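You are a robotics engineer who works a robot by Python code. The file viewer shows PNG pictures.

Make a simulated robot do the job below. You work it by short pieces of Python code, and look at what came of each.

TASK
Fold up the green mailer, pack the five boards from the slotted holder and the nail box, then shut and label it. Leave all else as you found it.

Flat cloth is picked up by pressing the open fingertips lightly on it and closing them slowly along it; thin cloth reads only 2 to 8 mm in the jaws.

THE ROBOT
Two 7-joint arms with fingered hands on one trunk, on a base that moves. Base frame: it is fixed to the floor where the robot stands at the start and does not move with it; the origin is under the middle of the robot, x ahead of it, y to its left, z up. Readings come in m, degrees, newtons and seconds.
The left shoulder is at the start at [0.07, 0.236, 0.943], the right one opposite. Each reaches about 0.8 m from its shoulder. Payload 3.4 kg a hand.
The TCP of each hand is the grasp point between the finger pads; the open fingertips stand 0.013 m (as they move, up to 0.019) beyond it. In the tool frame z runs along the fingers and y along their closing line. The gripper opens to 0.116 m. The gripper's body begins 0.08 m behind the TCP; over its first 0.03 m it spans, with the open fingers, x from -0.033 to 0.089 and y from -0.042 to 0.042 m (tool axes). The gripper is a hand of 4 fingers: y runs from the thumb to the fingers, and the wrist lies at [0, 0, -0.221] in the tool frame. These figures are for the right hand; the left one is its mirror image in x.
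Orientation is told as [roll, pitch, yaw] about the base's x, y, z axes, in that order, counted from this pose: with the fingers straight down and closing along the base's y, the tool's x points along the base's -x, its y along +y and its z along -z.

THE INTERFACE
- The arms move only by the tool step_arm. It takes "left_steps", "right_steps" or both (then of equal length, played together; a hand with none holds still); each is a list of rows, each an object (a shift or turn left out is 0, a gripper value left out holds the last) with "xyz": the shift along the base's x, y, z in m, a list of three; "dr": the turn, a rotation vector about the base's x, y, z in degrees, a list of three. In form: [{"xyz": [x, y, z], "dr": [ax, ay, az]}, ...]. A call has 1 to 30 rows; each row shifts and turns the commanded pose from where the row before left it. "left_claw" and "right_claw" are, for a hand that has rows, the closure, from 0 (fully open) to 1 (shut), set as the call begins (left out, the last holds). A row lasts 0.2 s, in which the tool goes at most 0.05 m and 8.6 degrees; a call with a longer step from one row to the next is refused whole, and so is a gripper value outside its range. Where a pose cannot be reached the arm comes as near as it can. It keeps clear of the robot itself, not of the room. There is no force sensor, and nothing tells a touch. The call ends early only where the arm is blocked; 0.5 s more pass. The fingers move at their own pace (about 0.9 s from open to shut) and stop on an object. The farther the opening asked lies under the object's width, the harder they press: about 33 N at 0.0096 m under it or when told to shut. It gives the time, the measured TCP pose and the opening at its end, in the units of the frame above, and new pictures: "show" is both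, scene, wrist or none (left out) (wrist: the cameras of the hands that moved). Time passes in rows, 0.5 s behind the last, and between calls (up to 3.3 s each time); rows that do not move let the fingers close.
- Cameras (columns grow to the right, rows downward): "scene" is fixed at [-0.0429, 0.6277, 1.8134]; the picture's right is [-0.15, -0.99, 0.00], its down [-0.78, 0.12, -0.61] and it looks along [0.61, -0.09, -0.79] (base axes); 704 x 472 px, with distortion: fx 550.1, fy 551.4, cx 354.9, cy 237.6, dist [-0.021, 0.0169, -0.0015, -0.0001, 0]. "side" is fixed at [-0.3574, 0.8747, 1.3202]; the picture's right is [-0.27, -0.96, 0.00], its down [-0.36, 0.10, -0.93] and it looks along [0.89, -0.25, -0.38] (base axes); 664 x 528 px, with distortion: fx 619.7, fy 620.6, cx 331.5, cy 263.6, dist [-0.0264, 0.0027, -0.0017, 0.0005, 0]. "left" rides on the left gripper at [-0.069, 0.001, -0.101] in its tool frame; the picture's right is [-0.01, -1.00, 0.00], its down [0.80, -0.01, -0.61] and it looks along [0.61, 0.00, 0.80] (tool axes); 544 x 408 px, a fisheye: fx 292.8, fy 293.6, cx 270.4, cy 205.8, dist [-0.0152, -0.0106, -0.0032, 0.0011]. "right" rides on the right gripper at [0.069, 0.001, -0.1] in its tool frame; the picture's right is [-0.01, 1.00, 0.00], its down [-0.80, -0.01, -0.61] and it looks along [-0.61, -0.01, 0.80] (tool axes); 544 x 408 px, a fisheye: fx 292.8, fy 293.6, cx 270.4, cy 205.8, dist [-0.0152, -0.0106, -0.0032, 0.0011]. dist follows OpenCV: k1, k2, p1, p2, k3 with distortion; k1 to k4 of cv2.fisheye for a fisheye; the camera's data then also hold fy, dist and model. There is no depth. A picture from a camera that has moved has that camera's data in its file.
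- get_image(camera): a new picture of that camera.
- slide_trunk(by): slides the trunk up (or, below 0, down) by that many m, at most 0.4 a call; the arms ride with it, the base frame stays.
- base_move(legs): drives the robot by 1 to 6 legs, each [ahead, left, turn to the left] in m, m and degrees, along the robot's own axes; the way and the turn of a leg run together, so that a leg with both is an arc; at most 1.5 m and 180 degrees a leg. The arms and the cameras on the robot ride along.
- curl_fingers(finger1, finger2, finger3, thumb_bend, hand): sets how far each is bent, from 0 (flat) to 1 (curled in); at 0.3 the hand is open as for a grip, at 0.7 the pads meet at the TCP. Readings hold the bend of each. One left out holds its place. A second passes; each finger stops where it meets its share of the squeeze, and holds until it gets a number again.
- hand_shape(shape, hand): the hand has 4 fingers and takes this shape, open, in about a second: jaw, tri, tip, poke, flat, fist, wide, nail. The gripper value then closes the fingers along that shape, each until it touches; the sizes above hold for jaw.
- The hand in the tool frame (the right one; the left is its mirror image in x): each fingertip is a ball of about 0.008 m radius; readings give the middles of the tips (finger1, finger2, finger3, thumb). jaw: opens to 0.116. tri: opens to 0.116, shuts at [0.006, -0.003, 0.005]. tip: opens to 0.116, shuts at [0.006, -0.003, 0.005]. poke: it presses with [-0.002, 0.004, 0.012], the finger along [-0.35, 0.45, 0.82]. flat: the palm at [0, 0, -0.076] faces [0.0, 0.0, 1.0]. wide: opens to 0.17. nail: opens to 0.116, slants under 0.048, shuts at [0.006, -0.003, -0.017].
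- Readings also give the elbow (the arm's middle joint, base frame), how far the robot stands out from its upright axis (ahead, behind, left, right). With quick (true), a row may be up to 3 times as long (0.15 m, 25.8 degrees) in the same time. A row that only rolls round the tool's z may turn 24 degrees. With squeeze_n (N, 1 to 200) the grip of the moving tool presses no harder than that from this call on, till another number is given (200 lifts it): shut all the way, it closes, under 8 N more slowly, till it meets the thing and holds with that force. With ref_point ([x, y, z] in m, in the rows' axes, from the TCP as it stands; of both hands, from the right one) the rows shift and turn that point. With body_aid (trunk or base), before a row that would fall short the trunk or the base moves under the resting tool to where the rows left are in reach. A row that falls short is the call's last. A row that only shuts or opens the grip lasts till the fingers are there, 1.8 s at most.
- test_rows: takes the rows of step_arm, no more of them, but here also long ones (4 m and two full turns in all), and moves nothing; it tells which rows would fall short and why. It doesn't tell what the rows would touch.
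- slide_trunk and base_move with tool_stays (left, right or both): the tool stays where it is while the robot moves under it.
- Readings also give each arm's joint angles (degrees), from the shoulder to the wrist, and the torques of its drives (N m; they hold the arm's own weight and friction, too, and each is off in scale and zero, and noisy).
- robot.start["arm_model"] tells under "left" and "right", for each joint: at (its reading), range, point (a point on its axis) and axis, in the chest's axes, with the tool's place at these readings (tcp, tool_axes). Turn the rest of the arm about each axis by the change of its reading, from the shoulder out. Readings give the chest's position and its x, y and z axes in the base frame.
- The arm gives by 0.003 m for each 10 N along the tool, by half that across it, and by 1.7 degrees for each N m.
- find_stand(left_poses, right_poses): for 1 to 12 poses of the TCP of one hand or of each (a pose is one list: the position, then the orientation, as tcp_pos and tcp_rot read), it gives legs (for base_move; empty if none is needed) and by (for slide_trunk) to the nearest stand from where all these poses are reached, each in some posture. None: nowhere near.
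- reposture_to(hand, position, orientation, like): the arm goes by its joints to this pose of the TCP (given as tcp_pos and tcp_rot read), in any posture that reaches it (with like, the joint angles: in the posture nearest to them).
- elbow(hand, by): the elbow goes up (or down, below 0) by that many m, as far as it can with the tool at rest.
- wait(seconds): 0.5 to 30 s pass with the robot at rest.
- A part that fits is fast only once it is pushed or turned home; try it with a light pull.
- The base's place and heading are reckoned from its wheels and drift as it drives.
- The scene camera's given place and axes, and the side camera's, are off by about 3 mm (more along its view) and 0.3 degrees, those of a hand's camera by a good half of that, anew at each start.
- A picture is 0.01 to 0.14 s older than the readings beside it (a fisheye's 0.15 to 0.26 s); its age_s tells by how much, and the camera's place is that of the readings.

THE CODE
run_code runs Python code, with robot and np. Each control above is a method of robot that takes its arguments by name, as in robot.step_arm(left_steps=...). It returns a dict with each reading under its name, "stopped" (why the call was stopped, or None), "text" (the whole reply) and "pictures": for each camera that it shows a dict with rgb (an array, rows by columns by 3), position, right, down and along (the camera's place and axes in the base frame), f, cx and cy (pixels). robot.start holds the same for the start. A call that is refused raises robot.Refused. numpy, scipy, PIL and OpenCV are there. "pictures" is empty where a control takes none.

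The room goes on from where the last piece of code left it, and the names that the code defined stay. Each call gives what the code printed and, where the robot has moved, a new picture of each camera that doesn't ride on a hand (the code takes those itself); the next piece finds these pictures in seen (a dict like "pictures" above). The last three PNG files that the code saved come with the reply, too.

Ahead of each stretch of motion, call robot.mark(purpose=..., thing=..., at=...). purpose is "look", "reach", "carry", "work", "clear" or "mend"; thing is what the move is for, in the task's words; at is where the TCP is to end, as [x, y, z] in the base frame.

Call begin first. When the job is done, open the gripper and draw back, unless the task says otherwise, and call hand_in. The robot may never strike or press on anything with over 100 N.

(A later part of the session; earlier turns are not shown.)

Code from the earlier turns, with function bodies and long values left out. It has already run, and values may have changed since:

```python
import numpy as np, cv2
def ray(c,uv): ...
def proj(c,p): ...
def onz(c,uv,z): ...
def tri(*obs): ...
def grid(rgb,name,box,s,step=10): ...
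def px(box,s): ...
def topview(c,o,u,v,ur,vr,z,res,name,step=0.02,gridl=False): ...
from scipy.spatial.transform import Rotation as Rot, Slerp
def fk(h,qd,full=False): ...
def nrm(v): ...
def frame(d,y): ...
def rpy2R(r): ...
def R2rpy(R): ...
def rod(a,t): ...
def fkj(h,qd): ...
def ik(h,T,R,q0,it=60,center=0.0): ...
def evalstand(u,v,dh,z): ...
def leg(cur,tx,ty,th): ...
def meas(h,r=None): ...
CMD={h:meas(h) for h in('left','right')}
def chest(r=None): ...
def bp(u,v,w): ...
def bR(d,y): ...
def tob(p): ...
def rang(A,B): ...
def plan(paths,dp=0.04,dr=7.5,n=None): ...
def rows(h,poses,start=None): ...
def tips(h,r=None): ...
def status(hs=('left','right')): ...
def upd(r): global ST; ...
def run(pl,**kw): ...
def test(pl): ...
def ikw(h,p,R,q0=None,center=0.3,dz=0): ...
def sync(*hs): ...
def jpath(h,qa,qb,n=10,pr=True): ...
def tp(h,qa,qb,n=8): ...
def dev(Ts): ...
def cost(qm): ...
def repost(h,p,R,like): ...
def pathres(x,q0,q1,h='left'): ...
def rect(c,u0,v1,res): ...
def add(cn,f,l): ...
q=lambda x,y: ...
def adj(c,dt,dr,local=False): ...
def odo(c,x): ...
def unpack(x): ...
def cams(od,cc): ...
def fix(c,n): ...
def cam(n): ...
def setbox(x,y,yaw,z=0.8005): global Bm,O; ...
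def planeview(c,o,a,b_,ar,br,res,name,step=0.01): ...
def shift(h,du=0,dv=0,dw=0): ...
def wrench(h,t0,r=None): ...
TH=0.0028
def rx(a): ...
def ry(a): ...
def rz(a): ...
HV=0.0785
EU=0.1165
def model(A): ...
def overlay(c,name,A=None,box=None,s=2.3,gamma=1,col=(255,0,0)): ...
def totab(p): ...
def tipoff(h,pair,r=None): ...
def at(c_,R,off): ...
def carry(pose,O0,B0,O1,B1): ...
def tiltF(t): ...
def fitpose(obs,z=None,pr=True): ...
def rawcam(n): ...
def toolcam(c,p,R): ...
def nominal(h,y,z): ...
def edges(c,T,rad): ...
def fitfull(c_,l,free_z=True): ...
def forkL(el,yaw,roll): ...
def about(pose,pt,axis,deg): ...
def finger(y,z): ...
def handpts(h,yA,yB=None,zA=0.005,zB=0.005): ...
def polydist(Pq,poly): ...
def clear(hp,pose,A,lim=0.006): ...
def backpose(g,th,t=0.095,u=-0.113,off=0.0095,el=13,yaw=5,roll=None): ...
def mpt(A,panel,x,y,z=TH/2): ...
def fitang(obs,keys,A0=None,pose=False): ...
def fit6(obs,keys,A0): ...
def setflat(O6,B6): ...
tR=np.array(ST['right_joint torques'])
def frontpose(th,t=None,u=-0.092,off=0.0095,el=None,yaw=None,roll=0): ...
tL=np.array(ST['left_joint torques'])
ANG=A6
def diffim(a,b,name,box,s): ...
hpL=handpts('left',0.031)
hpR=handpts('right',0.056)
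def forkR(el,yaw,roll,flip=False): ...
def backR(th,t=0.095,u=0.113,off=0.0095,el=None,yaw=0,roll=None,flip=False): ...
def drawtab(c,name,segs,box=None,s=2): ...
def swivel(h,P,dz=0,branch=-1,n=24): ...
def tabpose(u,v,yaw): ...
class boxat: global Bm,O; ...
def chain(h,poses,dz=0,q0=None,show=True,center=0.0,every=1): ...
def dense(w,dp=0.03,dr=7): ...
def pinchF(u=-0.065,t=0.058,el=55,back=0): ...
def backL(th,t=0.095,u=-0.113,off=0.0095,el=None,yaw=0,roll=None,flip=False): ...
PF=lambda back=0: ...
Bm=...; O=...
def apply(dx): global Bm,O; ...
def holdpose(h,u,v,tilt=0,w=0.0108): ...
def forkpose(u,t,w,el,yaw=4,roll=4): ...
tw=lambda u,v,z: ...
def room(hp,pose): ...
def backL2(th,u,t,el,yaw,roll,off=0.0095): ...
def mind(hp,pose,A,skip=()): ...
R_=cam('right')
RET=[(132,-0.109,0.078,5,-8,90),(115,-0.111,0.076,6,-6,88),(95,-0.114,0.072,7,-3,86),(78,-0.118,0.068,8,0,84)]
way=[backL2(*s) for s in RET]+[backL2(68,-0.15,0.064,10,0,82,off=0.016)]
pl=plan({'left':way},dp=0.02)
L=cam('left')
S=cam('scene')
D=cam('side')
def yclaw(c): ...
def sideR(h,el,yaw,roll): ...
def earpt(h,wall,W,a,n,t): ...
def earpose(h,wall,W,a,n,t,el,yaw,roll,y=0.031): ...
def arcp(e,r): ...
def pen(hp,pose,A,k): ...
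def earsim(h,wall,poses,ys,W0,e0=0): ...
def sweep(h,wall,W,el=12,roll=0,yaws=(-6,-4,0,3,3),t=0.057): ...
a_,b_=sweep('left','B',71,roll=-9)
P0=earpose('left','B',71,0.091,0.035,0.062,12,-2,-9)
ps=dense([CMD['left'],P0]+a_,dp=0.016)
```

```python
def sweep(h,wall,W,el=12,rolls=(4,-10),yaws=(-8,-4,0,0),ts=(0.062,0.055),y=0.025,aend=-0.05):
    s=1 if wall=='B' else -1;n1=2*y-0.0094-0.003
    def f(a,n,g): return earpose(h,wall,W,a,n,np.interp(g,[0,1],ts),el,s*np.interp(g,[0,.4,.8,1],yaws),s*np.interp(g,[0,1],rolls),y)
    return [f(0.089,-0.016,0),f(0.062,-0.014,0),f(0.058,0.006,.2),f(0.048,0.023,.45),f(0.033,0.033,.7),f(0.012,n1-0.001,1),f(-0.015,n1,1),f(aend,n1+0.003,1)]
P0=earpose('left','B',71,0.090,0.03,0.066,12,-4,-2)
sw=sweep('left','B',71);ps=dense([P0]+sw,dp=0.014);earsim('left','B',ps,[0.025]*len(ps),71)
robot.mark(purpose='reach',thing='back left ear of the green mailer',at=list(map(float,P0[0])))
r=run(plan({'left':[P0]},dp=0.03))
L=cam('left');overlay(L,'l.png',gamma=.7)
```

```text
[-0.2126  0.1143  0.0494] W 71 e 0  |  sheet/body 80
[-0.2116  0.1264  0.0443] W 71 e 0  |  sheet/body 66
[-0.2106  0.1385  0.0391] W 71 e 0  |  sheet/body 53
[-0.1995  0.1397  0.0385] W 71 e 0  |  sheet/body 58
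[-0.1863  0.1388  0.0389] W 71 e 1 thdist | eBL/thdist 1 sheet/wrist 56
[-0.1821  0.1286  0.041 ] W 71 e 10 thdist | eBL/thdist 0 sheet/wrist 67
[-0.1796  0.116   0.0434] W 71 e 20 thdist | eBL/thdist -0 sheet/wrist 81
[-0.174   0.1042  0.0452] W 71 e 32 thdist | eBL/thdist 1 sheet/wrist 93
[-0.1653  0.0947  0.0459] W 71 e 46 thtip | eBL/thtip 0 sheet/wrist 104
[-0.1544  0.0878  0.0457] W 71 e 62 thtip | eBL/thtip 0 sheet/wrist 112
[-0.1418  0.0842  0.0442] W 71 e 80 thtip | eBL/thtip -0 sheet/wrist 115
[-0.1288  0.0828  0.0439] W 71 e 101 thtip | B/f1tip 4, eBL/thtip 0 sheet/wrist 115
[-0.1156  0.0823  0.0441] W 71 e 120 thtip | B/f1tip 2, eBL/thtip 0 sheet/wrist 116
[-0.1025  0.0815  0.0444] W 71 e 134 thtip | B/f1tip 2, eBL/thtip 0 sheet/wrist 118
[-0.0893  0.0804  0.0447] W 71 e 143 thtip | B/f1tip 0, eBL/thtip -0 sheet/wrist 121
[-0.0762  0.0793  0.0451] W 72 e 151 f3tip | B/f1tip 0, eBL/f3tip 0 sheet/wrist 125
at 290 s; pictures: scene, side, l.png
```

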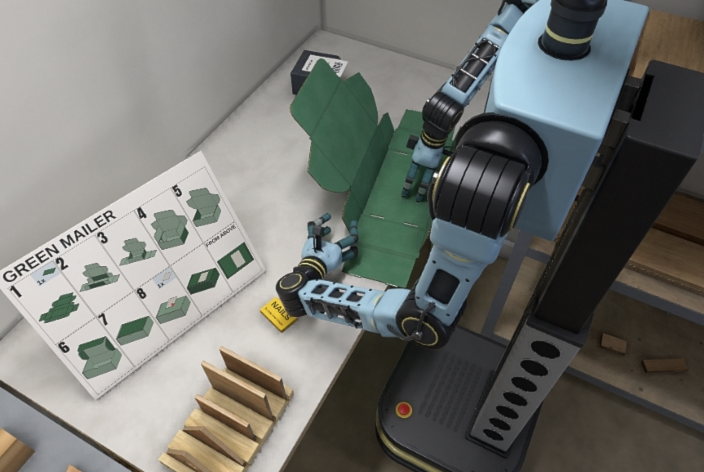

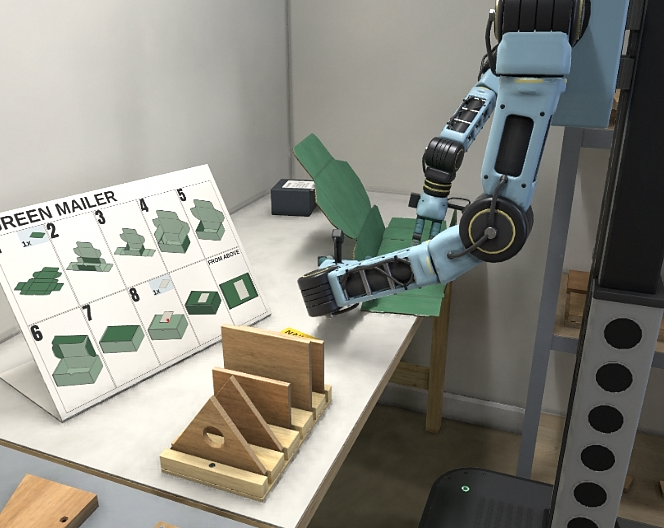

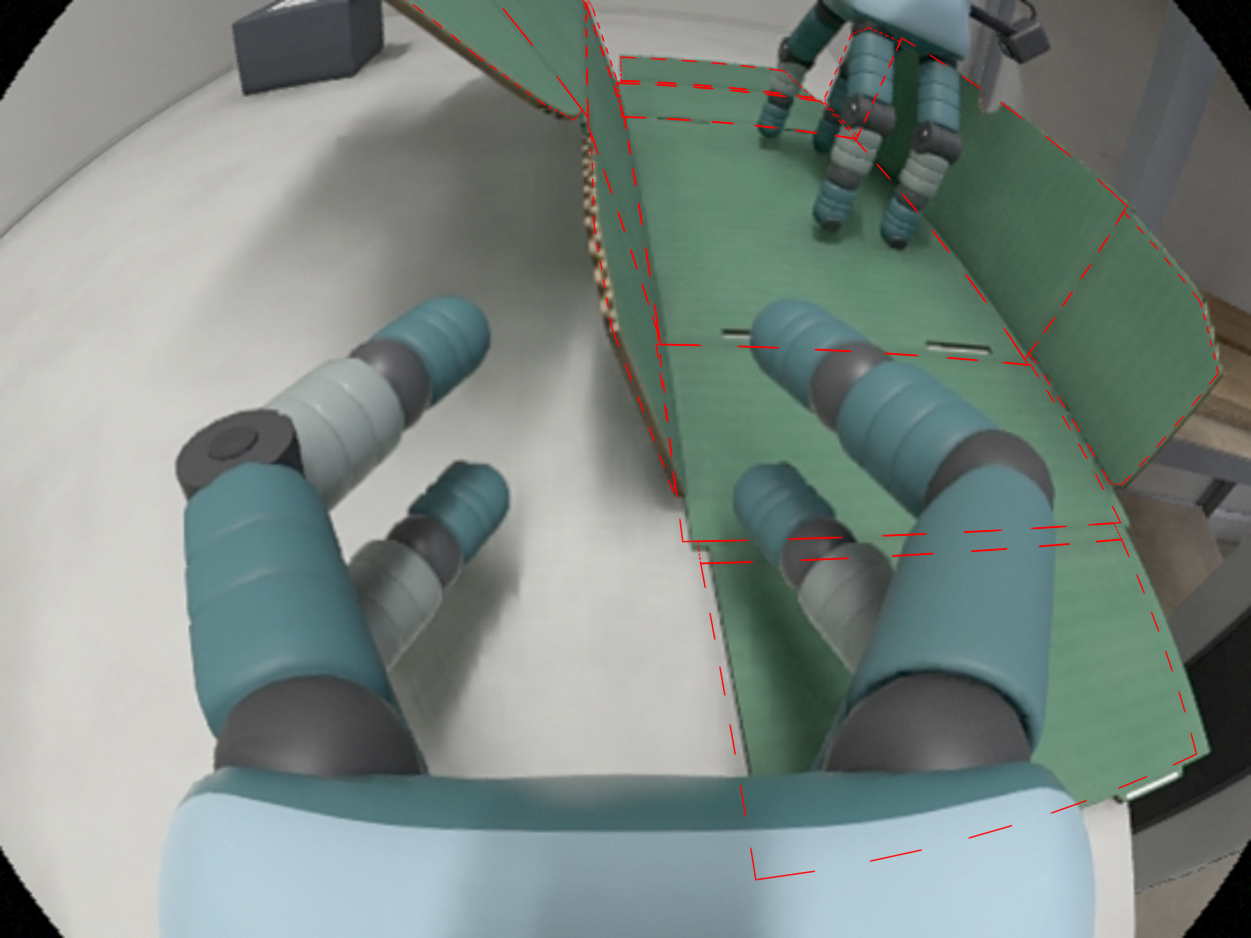

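```python
ANG['B']=70.5
sw=sweep('left','B',70.5)
pl=plan({'left':sw[:1]},dp=0.025)['left']+dense(sw,dp=0.014)
chain('left',pl,every=5,center=0.005)
robot.mark(purpose='work',thing='back left ear of the green mailer',at=list(map(float,pl[-1][0])))
r=run({'left':pl},left_claw=0.71);upd(robot.wait(seconds=2))
status();print(wrench('left',tL))
ANG.update(eBL=150)
L=cam('left');overlay(L,'l.png',gamma=.6);S=cam('scene');overlay(S,'s.png',box=(280,100,460,280),s=6)
```

```text
[-0.182  0.127  0.041] [ 11   2  -7  49  87 -78 -29] 0.0 elbow [0.05 0.63 1.06] wrist [0.06 0.88 0.89]
   [-0.141  0.084  0.044] [ -3  -1 -10  66  86 -66 -14] 0.0 elbow [0.07 0.57 1.05] wrist [0.11 0.82 0.89]
   [-0.076  0.08   0.045] [  2  -6 -16  60  85 -59 -14] 0.0 elbow [0.09 0.59 1.05] wrist [0.18 0.83 0.89]
left tcp [-0.0775  0.081   0.0442] err mm [-1.3  1.1 -1.1] deg 0.2 open 0.0332 bend [0.58, 0.59, 0.59, 0.59] q [  0 -10 -10  61  80 -62 -14] elbow [0.1  0.58 1.05]
   tips [[(-70.2), (109.7), (56.9)], [(-77.8), (101.9), (20.3)], [(-75.9), (53.9), (29.3)], [(-67.9), (59.4), (65.4)]]
right tcp [ 0.0229 -0.0245  0.018 ] err mm [-0.8 -0.9  9.3] deg 0.5 open 0.0991 bend [0.36, 0.36, 0.36, 0.36] q [  45   61 -102  119   30  -56  -21] elbow [0.75 0.66 1.21]
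   tips [[(-33.3), (-41.9), (10.2)], [(-36.0), (-4.6), (16.5)], [(79.4), (-5.0), (16.4)], [(80.0), (-41.3), (10.4)]]
[ 9.9 10.  -3.8]
at 295 s; pictures: scene, side, l.png, s.png
```

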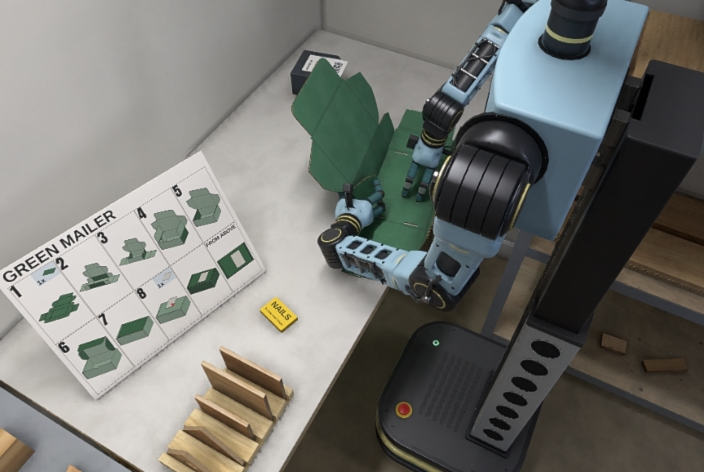

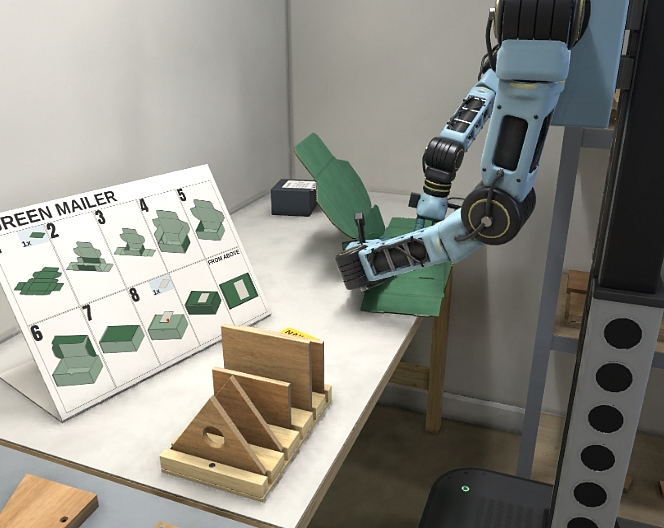

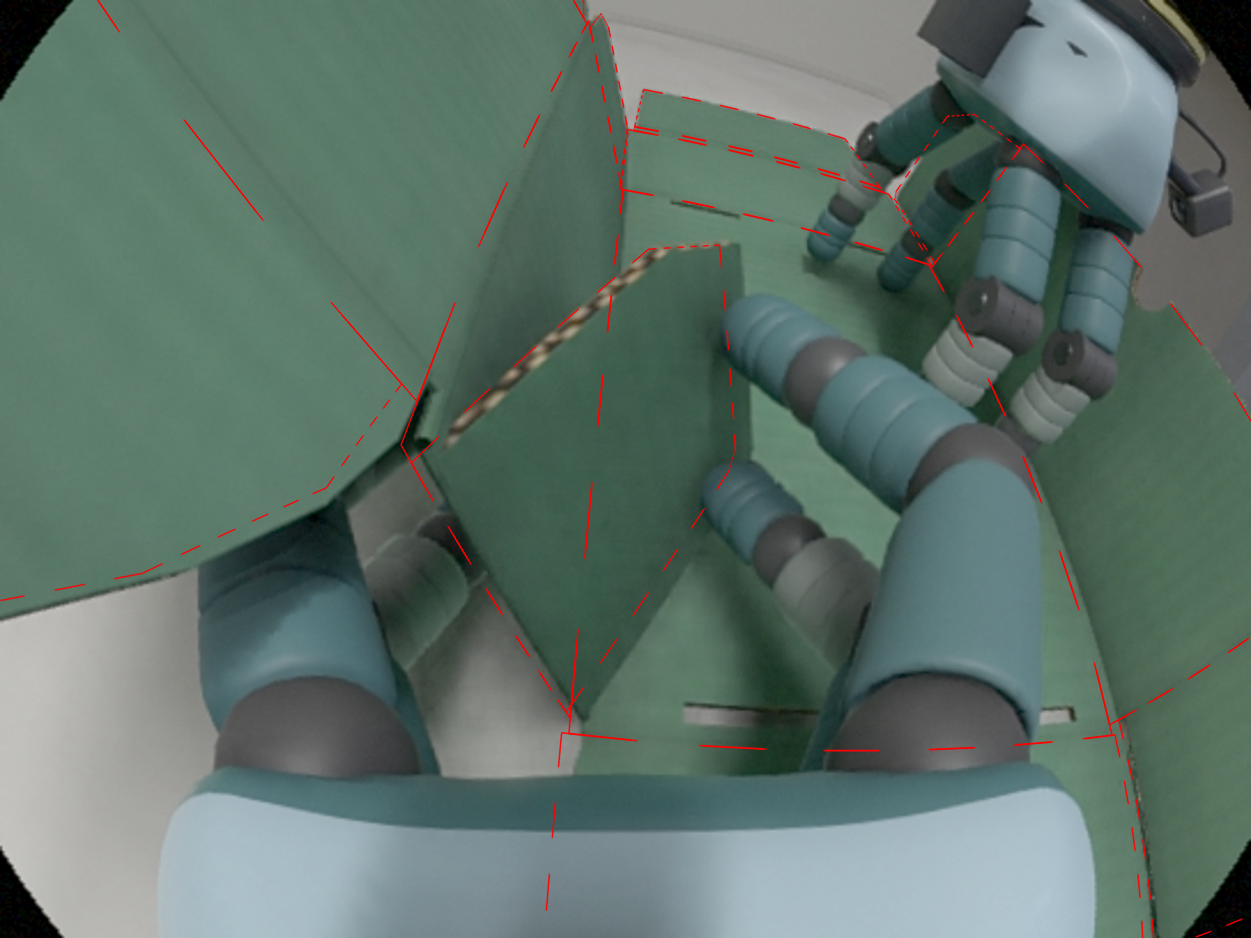

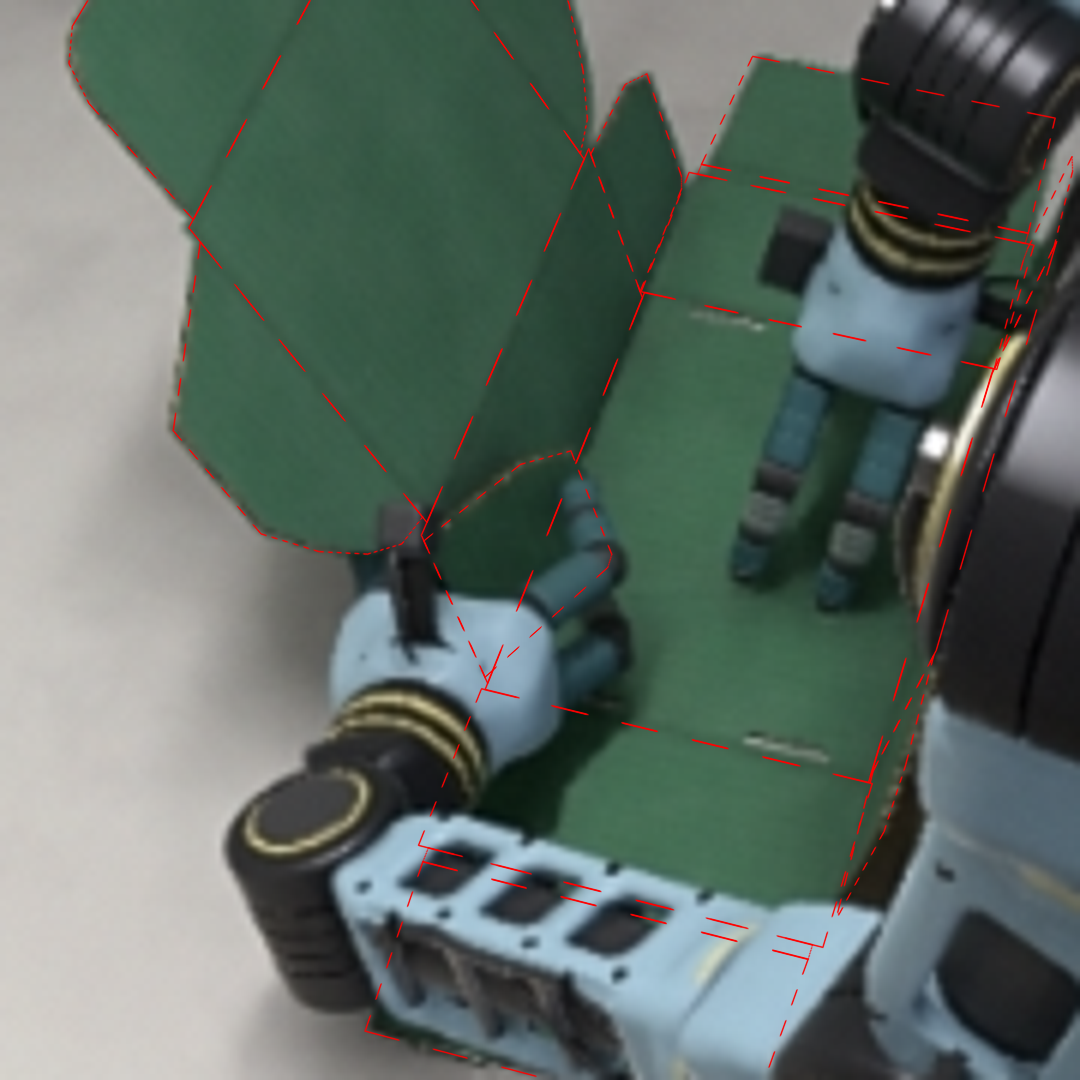

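```python
out1=earpose('left','B',70.5,0.03,0.04,0.055,12,0,-8,0.025)
out2=earpose('left','F',78.5,0.092,0.06,0.06,12,4,-2,0.025)
pl=plan({'left':[out1,out2]},dp=0.028)
hp25=handpts('left',0.025)
print([clear(hp25,P,dict(ANG,eBL=80)) for P in pl['left'][3:]])
robot.mark(purpose='reach',thing='front left ear of the green mailer',at=list(map(float,out2[0])))
r=run(pl)
ANG.update(eBL=85)
L=cam('left');overlay(L,'l.png',gamma=.6);S=cam('scene');overlay(S,'s.png',box=(280,100,460,280),s=6)
```

```text
['', '', '', '', '', '']
at 298 s; pictures: scene, side, l.png, s.png
```

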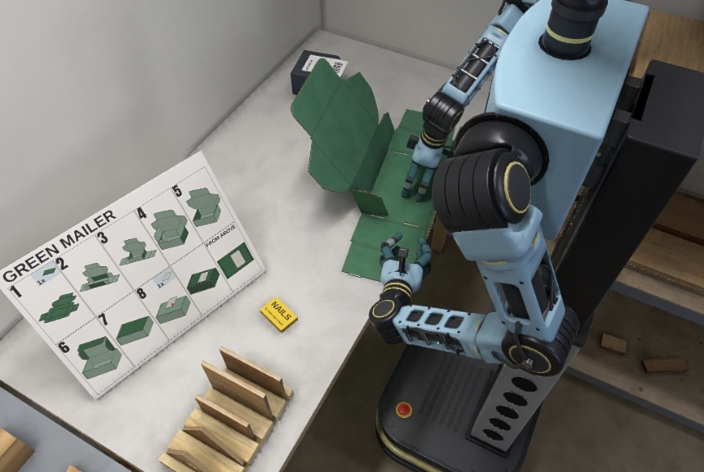

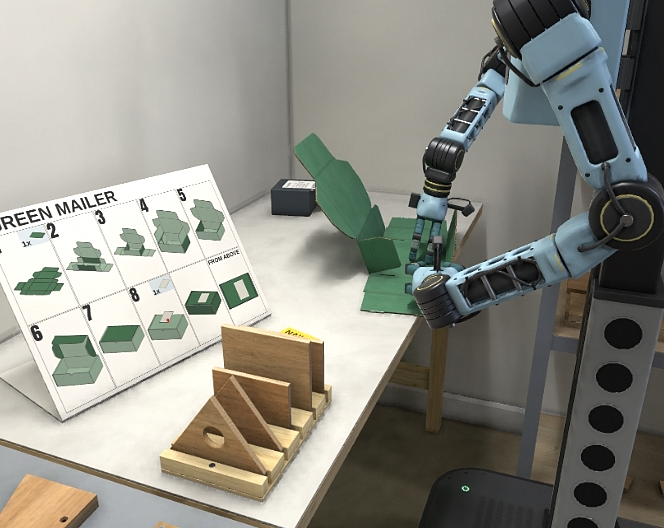

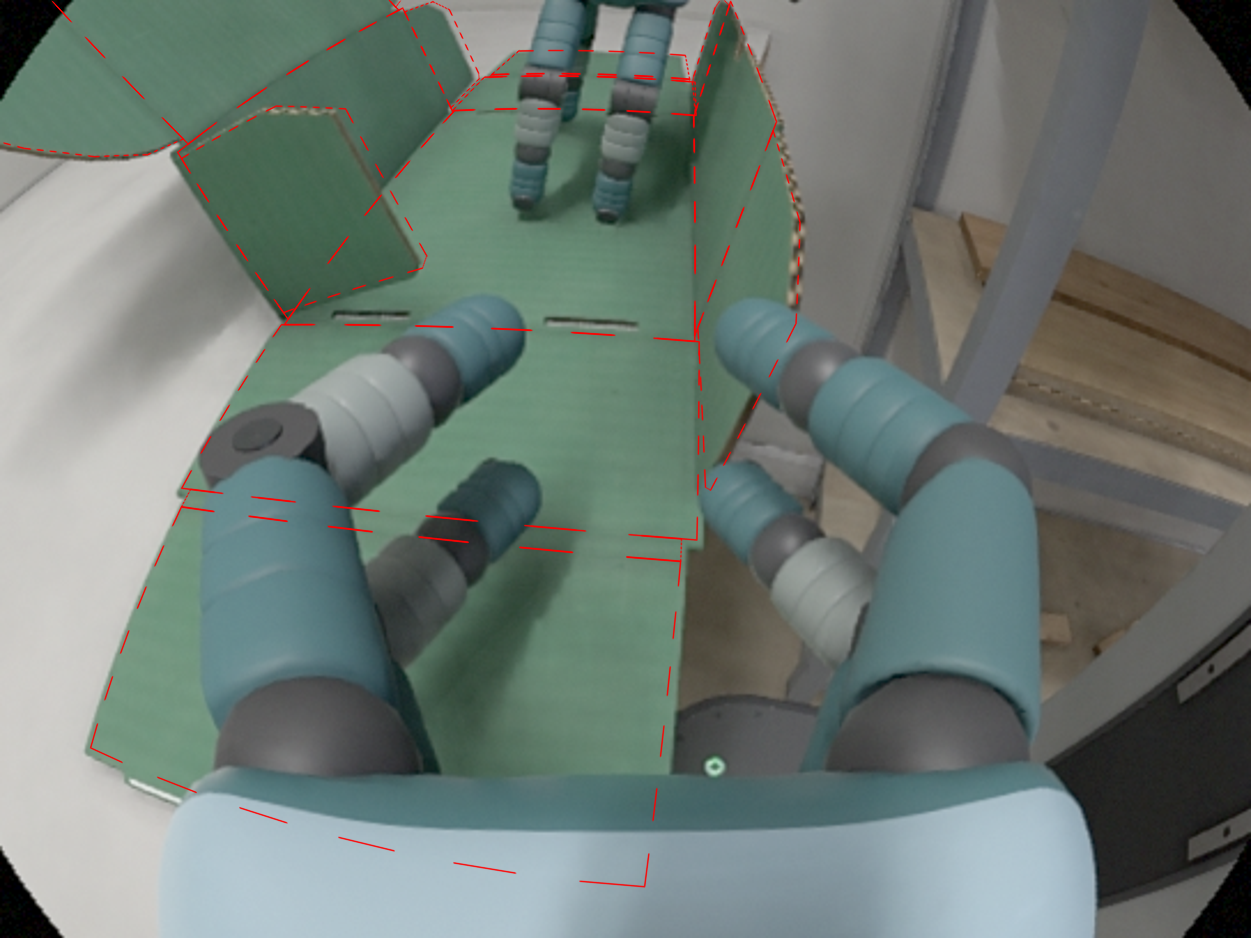

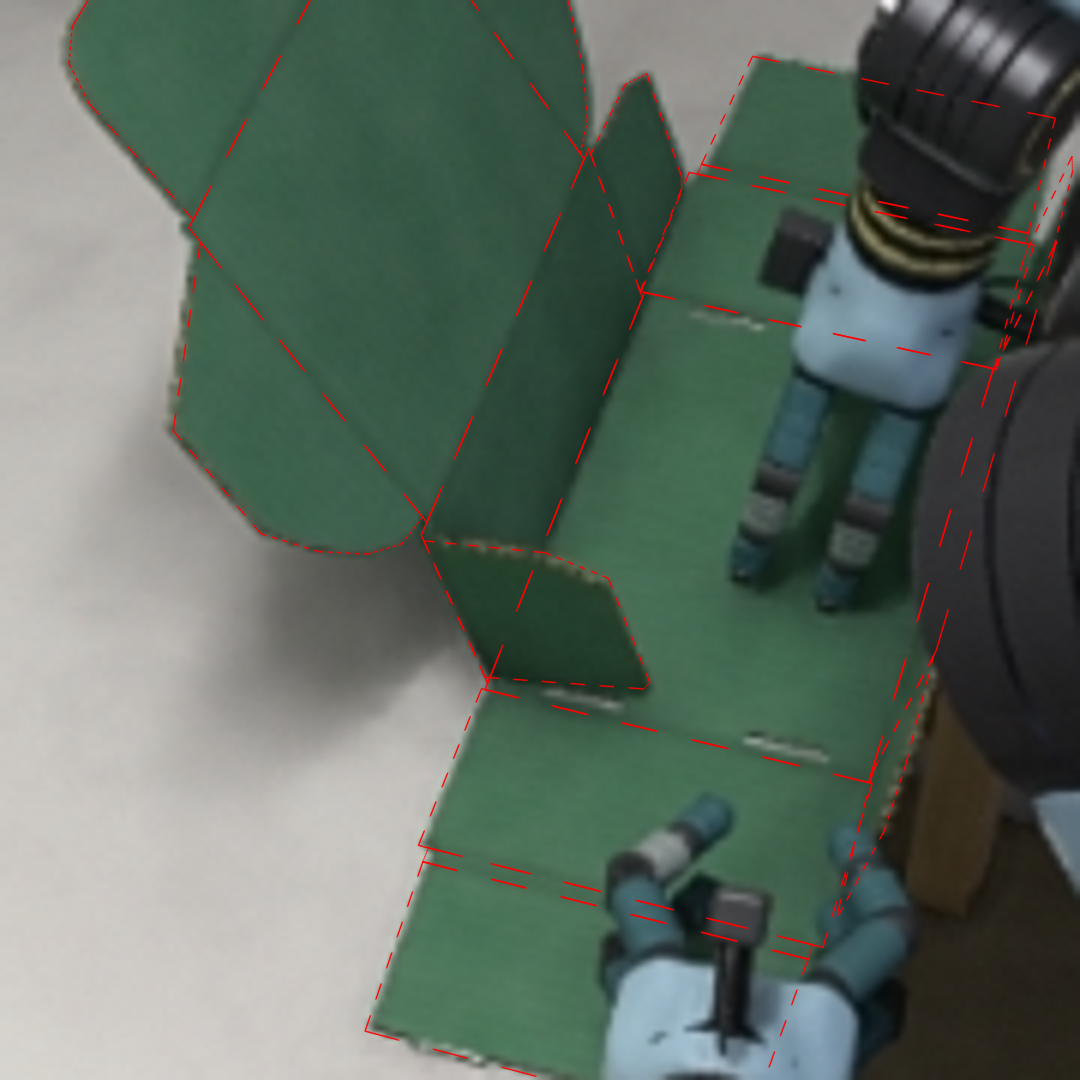

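```python
ANG.update(eBL=86)
for e in (135,140,145,150,155): print(e,clear(hpR,meas('right'),dict(ANG,eFL=e),0.012))
sw=sweep('left','F',78.5,rolls=(0,-6),ts=(0.058,0.056),aend=-0.048)
ps=dense([CMD['left']]+sw,dp=0.016);earsim('left','F',ps,[0.025]*len(ps),78.5)
def hh(PL,hl,PR,hr):
    a=hl[1]@PL[1].T+PL[0];b=hr[1]@PR[1].T+PR[0];dd=np.linalg.norm(a[:,None]-b[None],axis=2)-hl[2][:,None]-hr[2][None];i,j=np.unravel_index(dd.argmin(),dd.shape);return '%s-%s %.0f'%(hl[0][i],hr[0][j],dd.min()*1000)
print(hh(sw[-1],hp25,meas('right'),hpR));chain('left',ps,every=4,center=0.005);test({'left':ps})
```

```text
135 base/thtip -2, F/cam 12, table/thtip 2
140 base/thtip -2, F/cam 12, table/thtip 2
145 base/thtip -2, F/cam 12, eFL/f1dist 11, table/thtip 2
150 base/thtip -2, F/cam 12, eFL/f1dist 7, table/thtip 2
155 base/thtip -2, F/cam 12, eFL/f1dist 6, table/thtip 2
[-0.2146 -0.0722  0.0515] W 78.5 e 0  |  sheet/f2dist 263
[-0.2137 -0.0869  0.0478] W 78.5 e 0  |  sheet/f2dist 277
[-0.2128 -0.1015  0.0442] W 78.5 e 0  |  sheet/f2dist 291
[-0.2119 -0.1162  0.0405] W 78.5 e 0  |  sheet/f2dist 305
[-0.211  -0.1308  0.0369] W 78.5 e 0  |  sheet/f2dist 319
[-0.1963 -0.1301  0.037 ] W 78.5 e 0  |  sheet/f2dist 323
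[-0.1836 -0.1265  0.0376] W 78.5 e 4 f1dist | eFL/f1dist 0 sheet/f2dist 323
[-0.1814 -0.1117  0.04  ] W 78.5 e 16 f1dist | eFL/f1dist 0 sheet/f2dist 310
[-0.1754 -0.0981  0.042 ] W 78.5 e 29 f1dist | eFL/f1dist 1 sheet/f2dist 299
[-0.166  -0.0869  0.0435] W 78.5 e 45 f1tip | eFL/f1tip 0 sheet/wrist 284
[-0.153  -0.0799  0.0439] W 78.5 e 64 f1tip | eFL/f1tip 0 sheet/wrist 270
[-0.1382 -0.0767  0.0436] W 78.5 e 86 f1tip | eFL/f1tip 0 sheet/wrist 263
[-0.1231 -0.0761  0.0437] W 78.5 e 109 f1tip | F/thtip 3, eFL/f1tip 0 sheet/wrist 263
[-0.108  -0.0754  0.0438] W 78.5 e 128 f1tip | F/thtip 2, eFL/f1tip -0 sheet/wrist 262
[-0.0929 -0.0741  0.0441] W 78.5 e 141 f1tip | F/thtip 1, eFL/f1tip 0 sheet/wrist 262
[-0.0779 -0.0728  0.0444] W 78.5 e 149 f1tip | F/thtip -0, eFL/f1tip 1 sheet/wrist 263
f1tip-f1dist 18
   [-0.212 -0.116  0.041] [-45   0  -5  94  92 -64 -41] 0.0 elbow [0.06 0.38 1.11] wrist [0.09 0.59 0.89]
   [-0.181 -0.112  0.04 ] [-42   0 -10  92  91 -60 -41] 0.0 elbow [0.06 0.39 1.1 ] wrist [0.12 0.6  0.89]
   [-0.138 -0.077  0.044] [-30   2 -17  88  87 -58 -35] 0.0 elbow [0.06 0.44 1.07] wrist [0.15 0.66 0.89]
   [-0.078 -0.073  0.044] [-25  -3 -24  82  84 -52 -34] 0.0 elbow [0.08 0.46 1.06] wrist [0.21 0.68 0.89]
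every row is in reach
left fingertips at the last pose, as now bent (base frame): [[0.788, 0.328, 0.863], [0.782, 0.334, 0.826], [0.759, 0.292, 0.821], [0.764, 0.285, 0.857]]
at 298 s; pictures: scene, side
```

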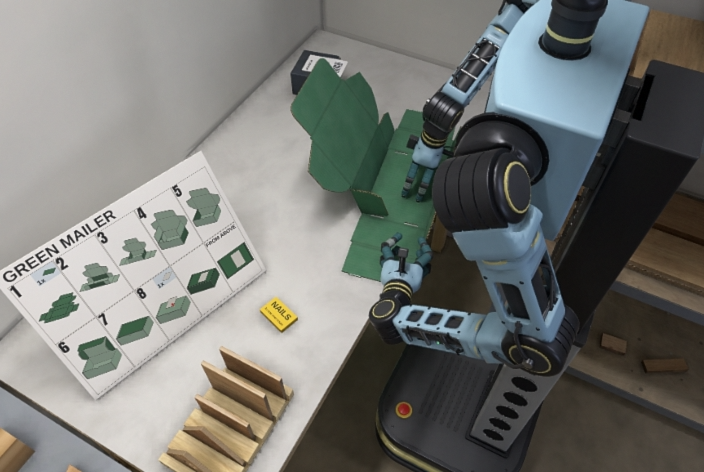

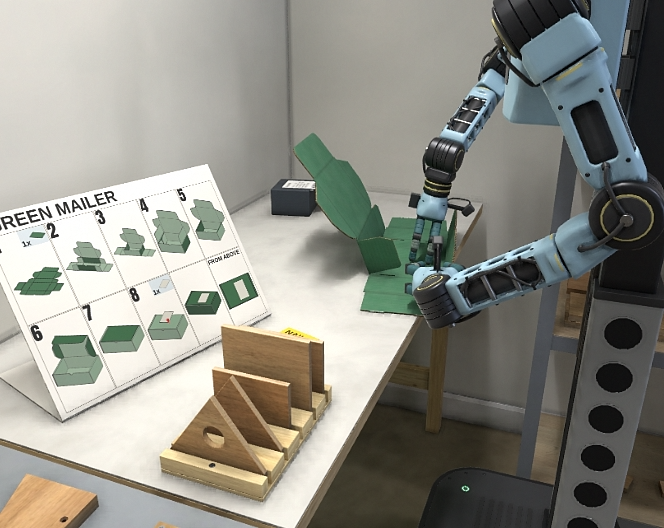

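```python
pl=plan({'left':sw[:1]},dp=0.027)['left']+dense(sw,dp=0.015)
robot.mark(purpose='work',thing='front left ear of the green mailer',at=list(map(float,pl[-1][0])))
r=run({'left':pl});upd(robot.wait(seconds=2))
status()
ANG.update(eFL=149)
L=cam('left');overlay(L,'l.png',gamma=.6)
```

```text
left tcp [-0.0784 -0.0737  0.0419] err mm [-0.5 -0.9 -2.5] deg 0.2 open 0.033 bend [0.58, 0.58, 0.59, 0.58] q [-27  -8 -18  81  79 -56 -36] elbow [0.1  0.46 1.07]
   tips [[(-69.3), (-50.8), (62.0)], [(-76.9), (-46.2), (24.4)], [(-77.7), (-96.0), (20.2)], [(-70.4), (-101.2), (56.0)]]
right tcp [ 0.0224 -0.0245  0.018 ] err mm [-1.3 -0.9  9.3] deg 0.4 open 0.1005 bend [0.36, 0.36, 0.36, 0.35] q [  45   61 -102  119   30  -56  -21] elbow [0.75 0.66 1.21]
   tips [[(-34.8), (-42.7), (9.7)], [(-36.4), (-4.6), (16.3)], [(79.0), (-5.0), (16.7)], [(79.1), (-42.4), (8.8)]]
at 304 s; pictures: scene, side, l.png
```

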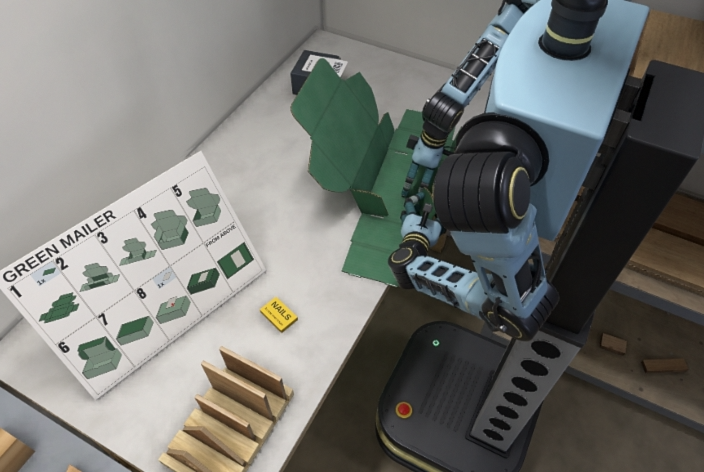

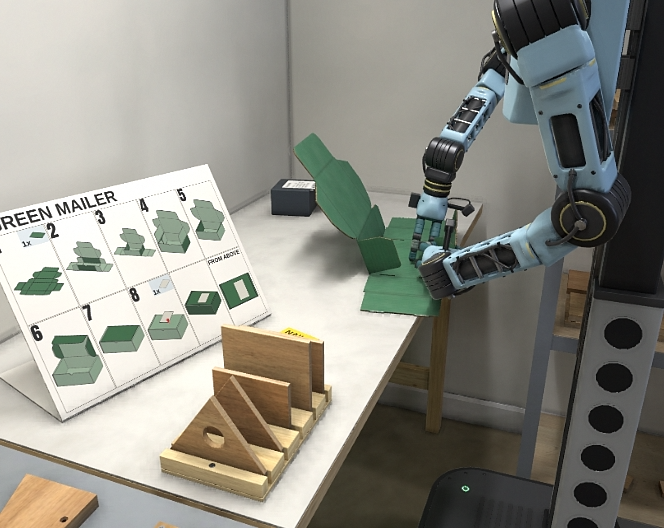

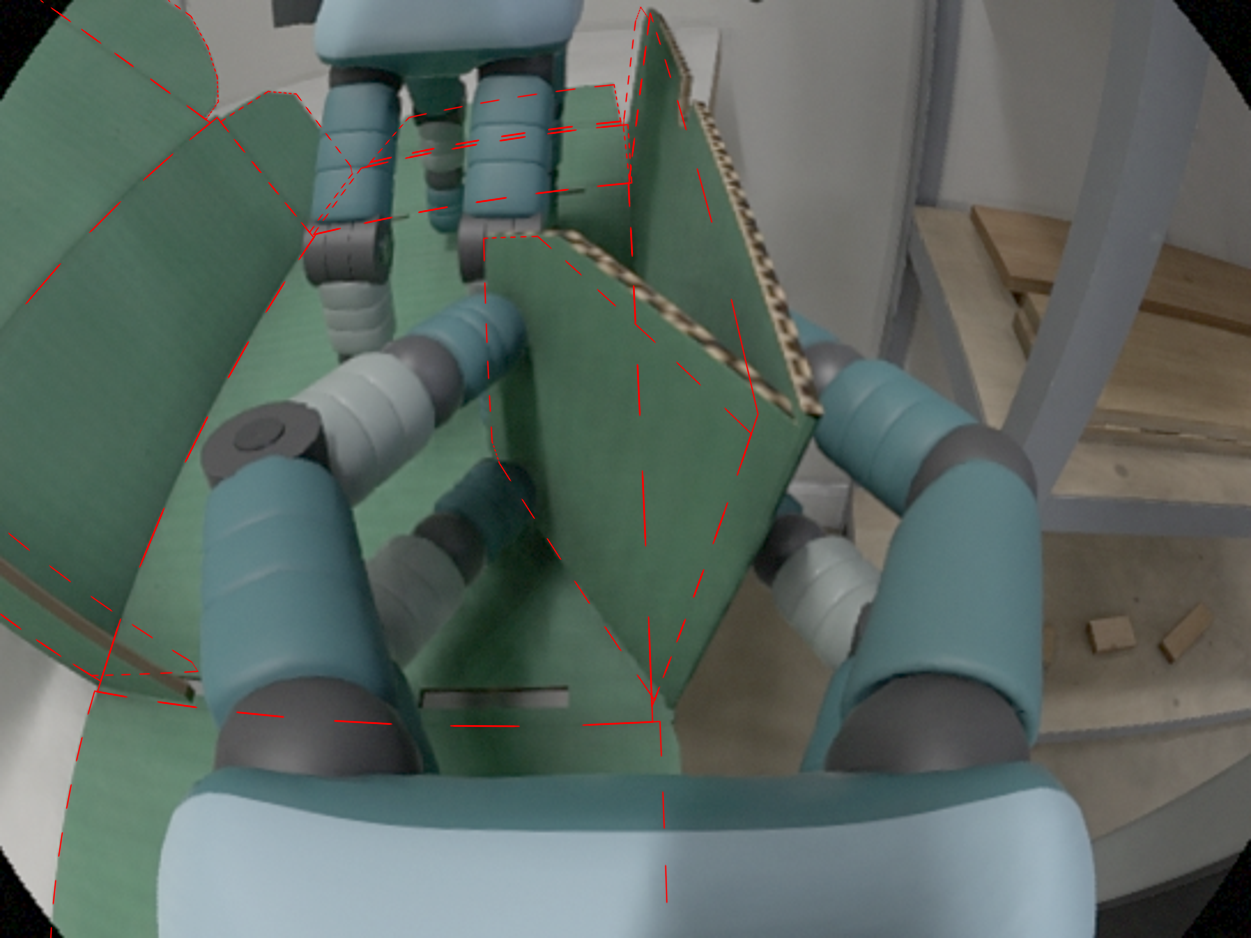

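```python
ANG.update(eFL=84,F=77)
def endR(h,beta,tilt=0,yaw=0):
    """closing line in the u-w plane, camera to the front; beta: pitch below level, pointing inward; tilt>0: wrist to the front"""
    k=1 if h=='left' else -1;b=np.radians(beta)
    return Bm@rz(k*yaw)@rx(tilt)@frame((k*np.cos(b),0,-np.sin(b)),(k*np.sin(b),0,np.cos(b)))
def ear2(wall,W,a,n,t,beta,tilt,yaw,y): return at(earpt('right',wall,W,a,n,t),endR('right',beta,tilt,yaw),np.array([-0.019,y,0.005]))
# front right ear: back tip of the inner pair leads, front tip backs the wall
yF=0.04;WF=77
fr=[ear2('F',WF,a,n,0.052,76,11,0,yF) for a,n in((0.052,-0.016),(0.048,0.004),(0.036,0.018),(0.014,0.0255),(-0.008,0.027),(-0.031,0.0285))]
fr0=ear2('F',WF,0.052,-0.017,0.104,78,11,0,yF)
ps=dense([fr0]+fr,dp=0.012);earsim('right','F',ps,[yF]*len(ps),WF)
upR=(bp(0.05,-0.035,0.115),endR('right',88,10))
pR=plan({'right':[shift('right',dw=0.04),upR,fr0]})['right'];hp40=handpts('right',yF)
print([clear(hp40,P,ANG) for P in pR]);qa=chain('right',pR+ps,every=5,center=0.005)
# back right ear: one pusher, low
yB=0.013;WB=70.5
br=[ear2('B',WB,a,n,t,b,tl,yw,yB) for a,n,t,b,tl,yw in((0.09,-0.016,0.058,54,-10,0),(0.063,-0.014,0.052,54,-10,0),(0.061,0.01,0.048,55,-8,0),(0.046,0.038,0.042,56,-5,0),(0.015,0.054,0.034,58,0,3),(-0.02,0.052,0.027,60,0,6),(-0.054,0.034,0.022,62,0,10))]
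ps=dense(br,dp=0.014);earsim('right','B',ps,[yB]*len(ps),WB)
chain('right',dense([fr[-1],ear2('F',WF,0.04,0.03,0.06,70,8,0,yF),ear2('B',WB,0.098,0.05,0.06,56,-4,0,yB),br[0]])+ps,q0=qa,every=4,center=0.005)
```

```text
[ 0.2086 -0.1337  0.0808] W 77 e 0  |  
[ 0.2086 -0.1309  0.0697] W 77 e 0  |  
[ 0.2086 -0.1281  0.0585] W 77 e 0  |  
[ 0.2085 -0.1253  0.0474] W 77 e 0  |  
[ 0.2077 -0.1197  0.041 ] W 77 e 0  | eFR/f2dist 0 
[ 0.2055 -0.1088  0.0435] W 77 e 13 f2dist | eFR/f2dist -0 
[ 0.2003 -0.0992  0.0457] W 77 e 28 f2dist | eFR/f2dist 0 
[ 0.1928 -0.0907  0.0477] W 77 e 44 f2dist | eFR/f2dist 0 
[ 0.1821 -0.0869  0.0486] W 77 e 61 f2dist | eFR/f2dist -0 
[ 0.1713 -0.0833  0.0494] W 77 e 84 f2dist | eFR/f2dist 0 
[ 0.1599 -0.0824  0.0496] W 77 e 109 f2dist | F/f1dist 0, eFR/f2dist 0 
[ 0.1484 -0.0816  0.0498] W 78 e 132 f2dist | F/f1dist 0, eFR/f2dist -0 
[ 0.137  -0.0809  0.0499] W 78 e 146 f2dist | F/f1dist -0, eFR/f2dist 0 
[ 0.1255 -0.0802  0.0501] W 79 e 156 f2dist | F/f1dist 0, eFR/f2dist 0 
['', '', '', '', '', '', '', '']
   [ 0.114 -0.076  0.106] [  50   96 -100  134   49  -42  -48] 0.0 elbow [0.8  0.55 1.32] wrist [0.64 0.71 1.12]
   [ 0.209 -0.131  0.07 ] [  43  103 -102  115   96  -22 -104] 0.0 elbow [0.8  0.53 1.34] wrist [0.77 0.68 1.08]
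   [ 0.2   -0.099  0.046] [  43   95 -101  109   95  -23 -100] 0.0 elbow [0.8  0.55 1.31] wrist [0.76 0.71 1.06]
   [ 0.148 -0.082  0.05 ] [ 42  92 -99 116  73 -25 -75] 0.0 elbow [0.8  0.56 1.3 ] wrist [0.7  0.72 1.06]
   [ 0.126 -0.08   0.05 ] [ 42  90 -99 119  64 -26 -65] 0.0 elbow [0.8  0.57 1.3 ] wrist [0.68 0.72 1.06]
[0.2072 0.0918 0.0481] W 70.5 e 0  | eBR/f2dist 3 
[0.1943 0.0899 0.0458] W 70.5 e 0  | eBR/f2dist 0 
[0.192  0.0782 0.0473] W 70.5 e 12 f2dist | eBR/f2dist 0 
[0.1907 0.0653 0.0494] W 70.5 e 24 f2dist | eBR/f2dist -0 
[0.1846 0.0537 0.0505] W 70.5 e 37 f2dist | eBR/f2dist 0 
[0.1785 0.0421 0.0517] W 70.5 e 50 f2dist | eBR/f2dist -0 
[0.1692 0.0336 0.0515] W 70.5 e 63 f2dist | eBR/f2dist 0 
[0.1579 0.0271 0.0503] W 70.5 e 75 f2dist | eBR/f2dist -0 
[0.1465 0.0206 0.0491] W 70.5 e 87 f2dist | eBR/f2dist 1 
[0.1339 0.0189 0.0469] W 70.5 e 98 f2dist | eBR/f2dist 0 
[0.121  0.0186 0.0445] W 70.5 e 109 f2dist | eBR/f2dist -0 
[0.1081 0.0182 0.042 ] W 70.5 e 121 f2tip | eBR/f2tip 0 
[0.0963 0.023  0.0386] W 70.5 e 134 f2tip | eBR/f2tip -0 
[0.0846 0.0279 0.0352] W 70.5 e 146 f2tip | eBR/f2tip -0 
[0.0728 0.0327 0.0318] W 70.5 e 157 f2tip | eBR/f2tip 1 
   [ 0.207 -0.04   0.061] [  47   84  -93   91  119  -46 -116] 0.0 elbow [0.8  0.59 1.28] wrist [0.79 0.81 1.06]
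   [0.223 0.067 0.06 ] [  54   49  -88   36  126  -81 -124] 0.0 elbow [0.72 0.72 1.2 ] wrist [0.81 0.96 1.04]
   [0.22  0.094 0.05 ] [  56   29  -88    2  126  -91 -133] 0.014 elbow [0.64 0.76 1.18] wrist [0.8  0.98 1.04]
   [0.207 0.092 0.048] [  55   30  -87    5  125  -89 -131] 0.006 elbow [0.64 0.76 1.18] wrist [0.79 0.98 1.03]
   [0.192 0.078 0.047] [  27  -23 -110    2  100 -115 -172] 0.587 elbow [0.4  0.65 1.1 ] wrist [0.29 0.79 0.85]
   [0.191 0.065 0.049] [ -66  -23  -96    2  113  -69 -172] 1.194 elbow [0.4  0.33 1.23] wrist [0.3  0.07 1.11]
   [0.185 0.054 0.051] [ -60  -23  -80    2  128  -81 -172] 1.101 elbow [0.4  0.35 1.19] wrist [0.3  0.1  1.05]
   [0.179 0.042 0.052] [ -61  -23 -135    2   72  -92 -172] 1.123 elbow [0.41 0.33 1.22] wrist [0.3  0.08 1.07]
   [0.169 0.034 0.051] [ -66  -23 -138    2   68  -96 -172] 1.134 elbow [0.41 0.32 1.24] wrist [0.3  0.06 1.11]
   [0.158 0.027 0.05 ] [  36  -23  -97    2  107 -115 -172] 0.538 elbow [0.4  0.69 1.12] wrist [0.29 0.86 0.89]
   [0.147 0.021 0.049] [ -66  -23 -120    2   83  -71 -172] 1.166 elbow [0.4  0.32 1.24] wrist [0.3  0.07 1.11]
   [0.134 0.019 0.047] [ -66  -23 -147    2   14   26 -142] 1.194 elbow [0.41 0.32 1.24] wrist [0.3  0.06 1.11]
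   [0.121 0.019 0.044] [ -66  -23 -147    2  -25  115 -160] 1.106 elbow [0.41 0.32 1.24] wrist [0.3  0.06 1.11]
   [0.108 0.018 0.042] [ -66  -23 -135    2   -9  115 -168] 1.054 elbow [0.41 0.32 1.24] wrist [0.3  0.06 1.11]
   [0.096 0.023 0.039] [ -66  -23 -136    2   -7  115 -119] 1.032 elbow [0.41 0.32 1.24] wrist [0.3  0.06 1.11]
   [0.085 0.028 0.035] [ -66  -23 -141    2   -9  115 -168] 1.064 elbow [0.41 0.32 1.24] wrist [0.3  0.06 1.11]
   [0.073 0.033 0.032] [ -66  -23 -142    2   -8  115 -112] 1.048 elbow [0.41 0.32 1.24] wrist [0.3  0.06 1.11]
at 304 s; pictures: none, as the robot has not moved
```

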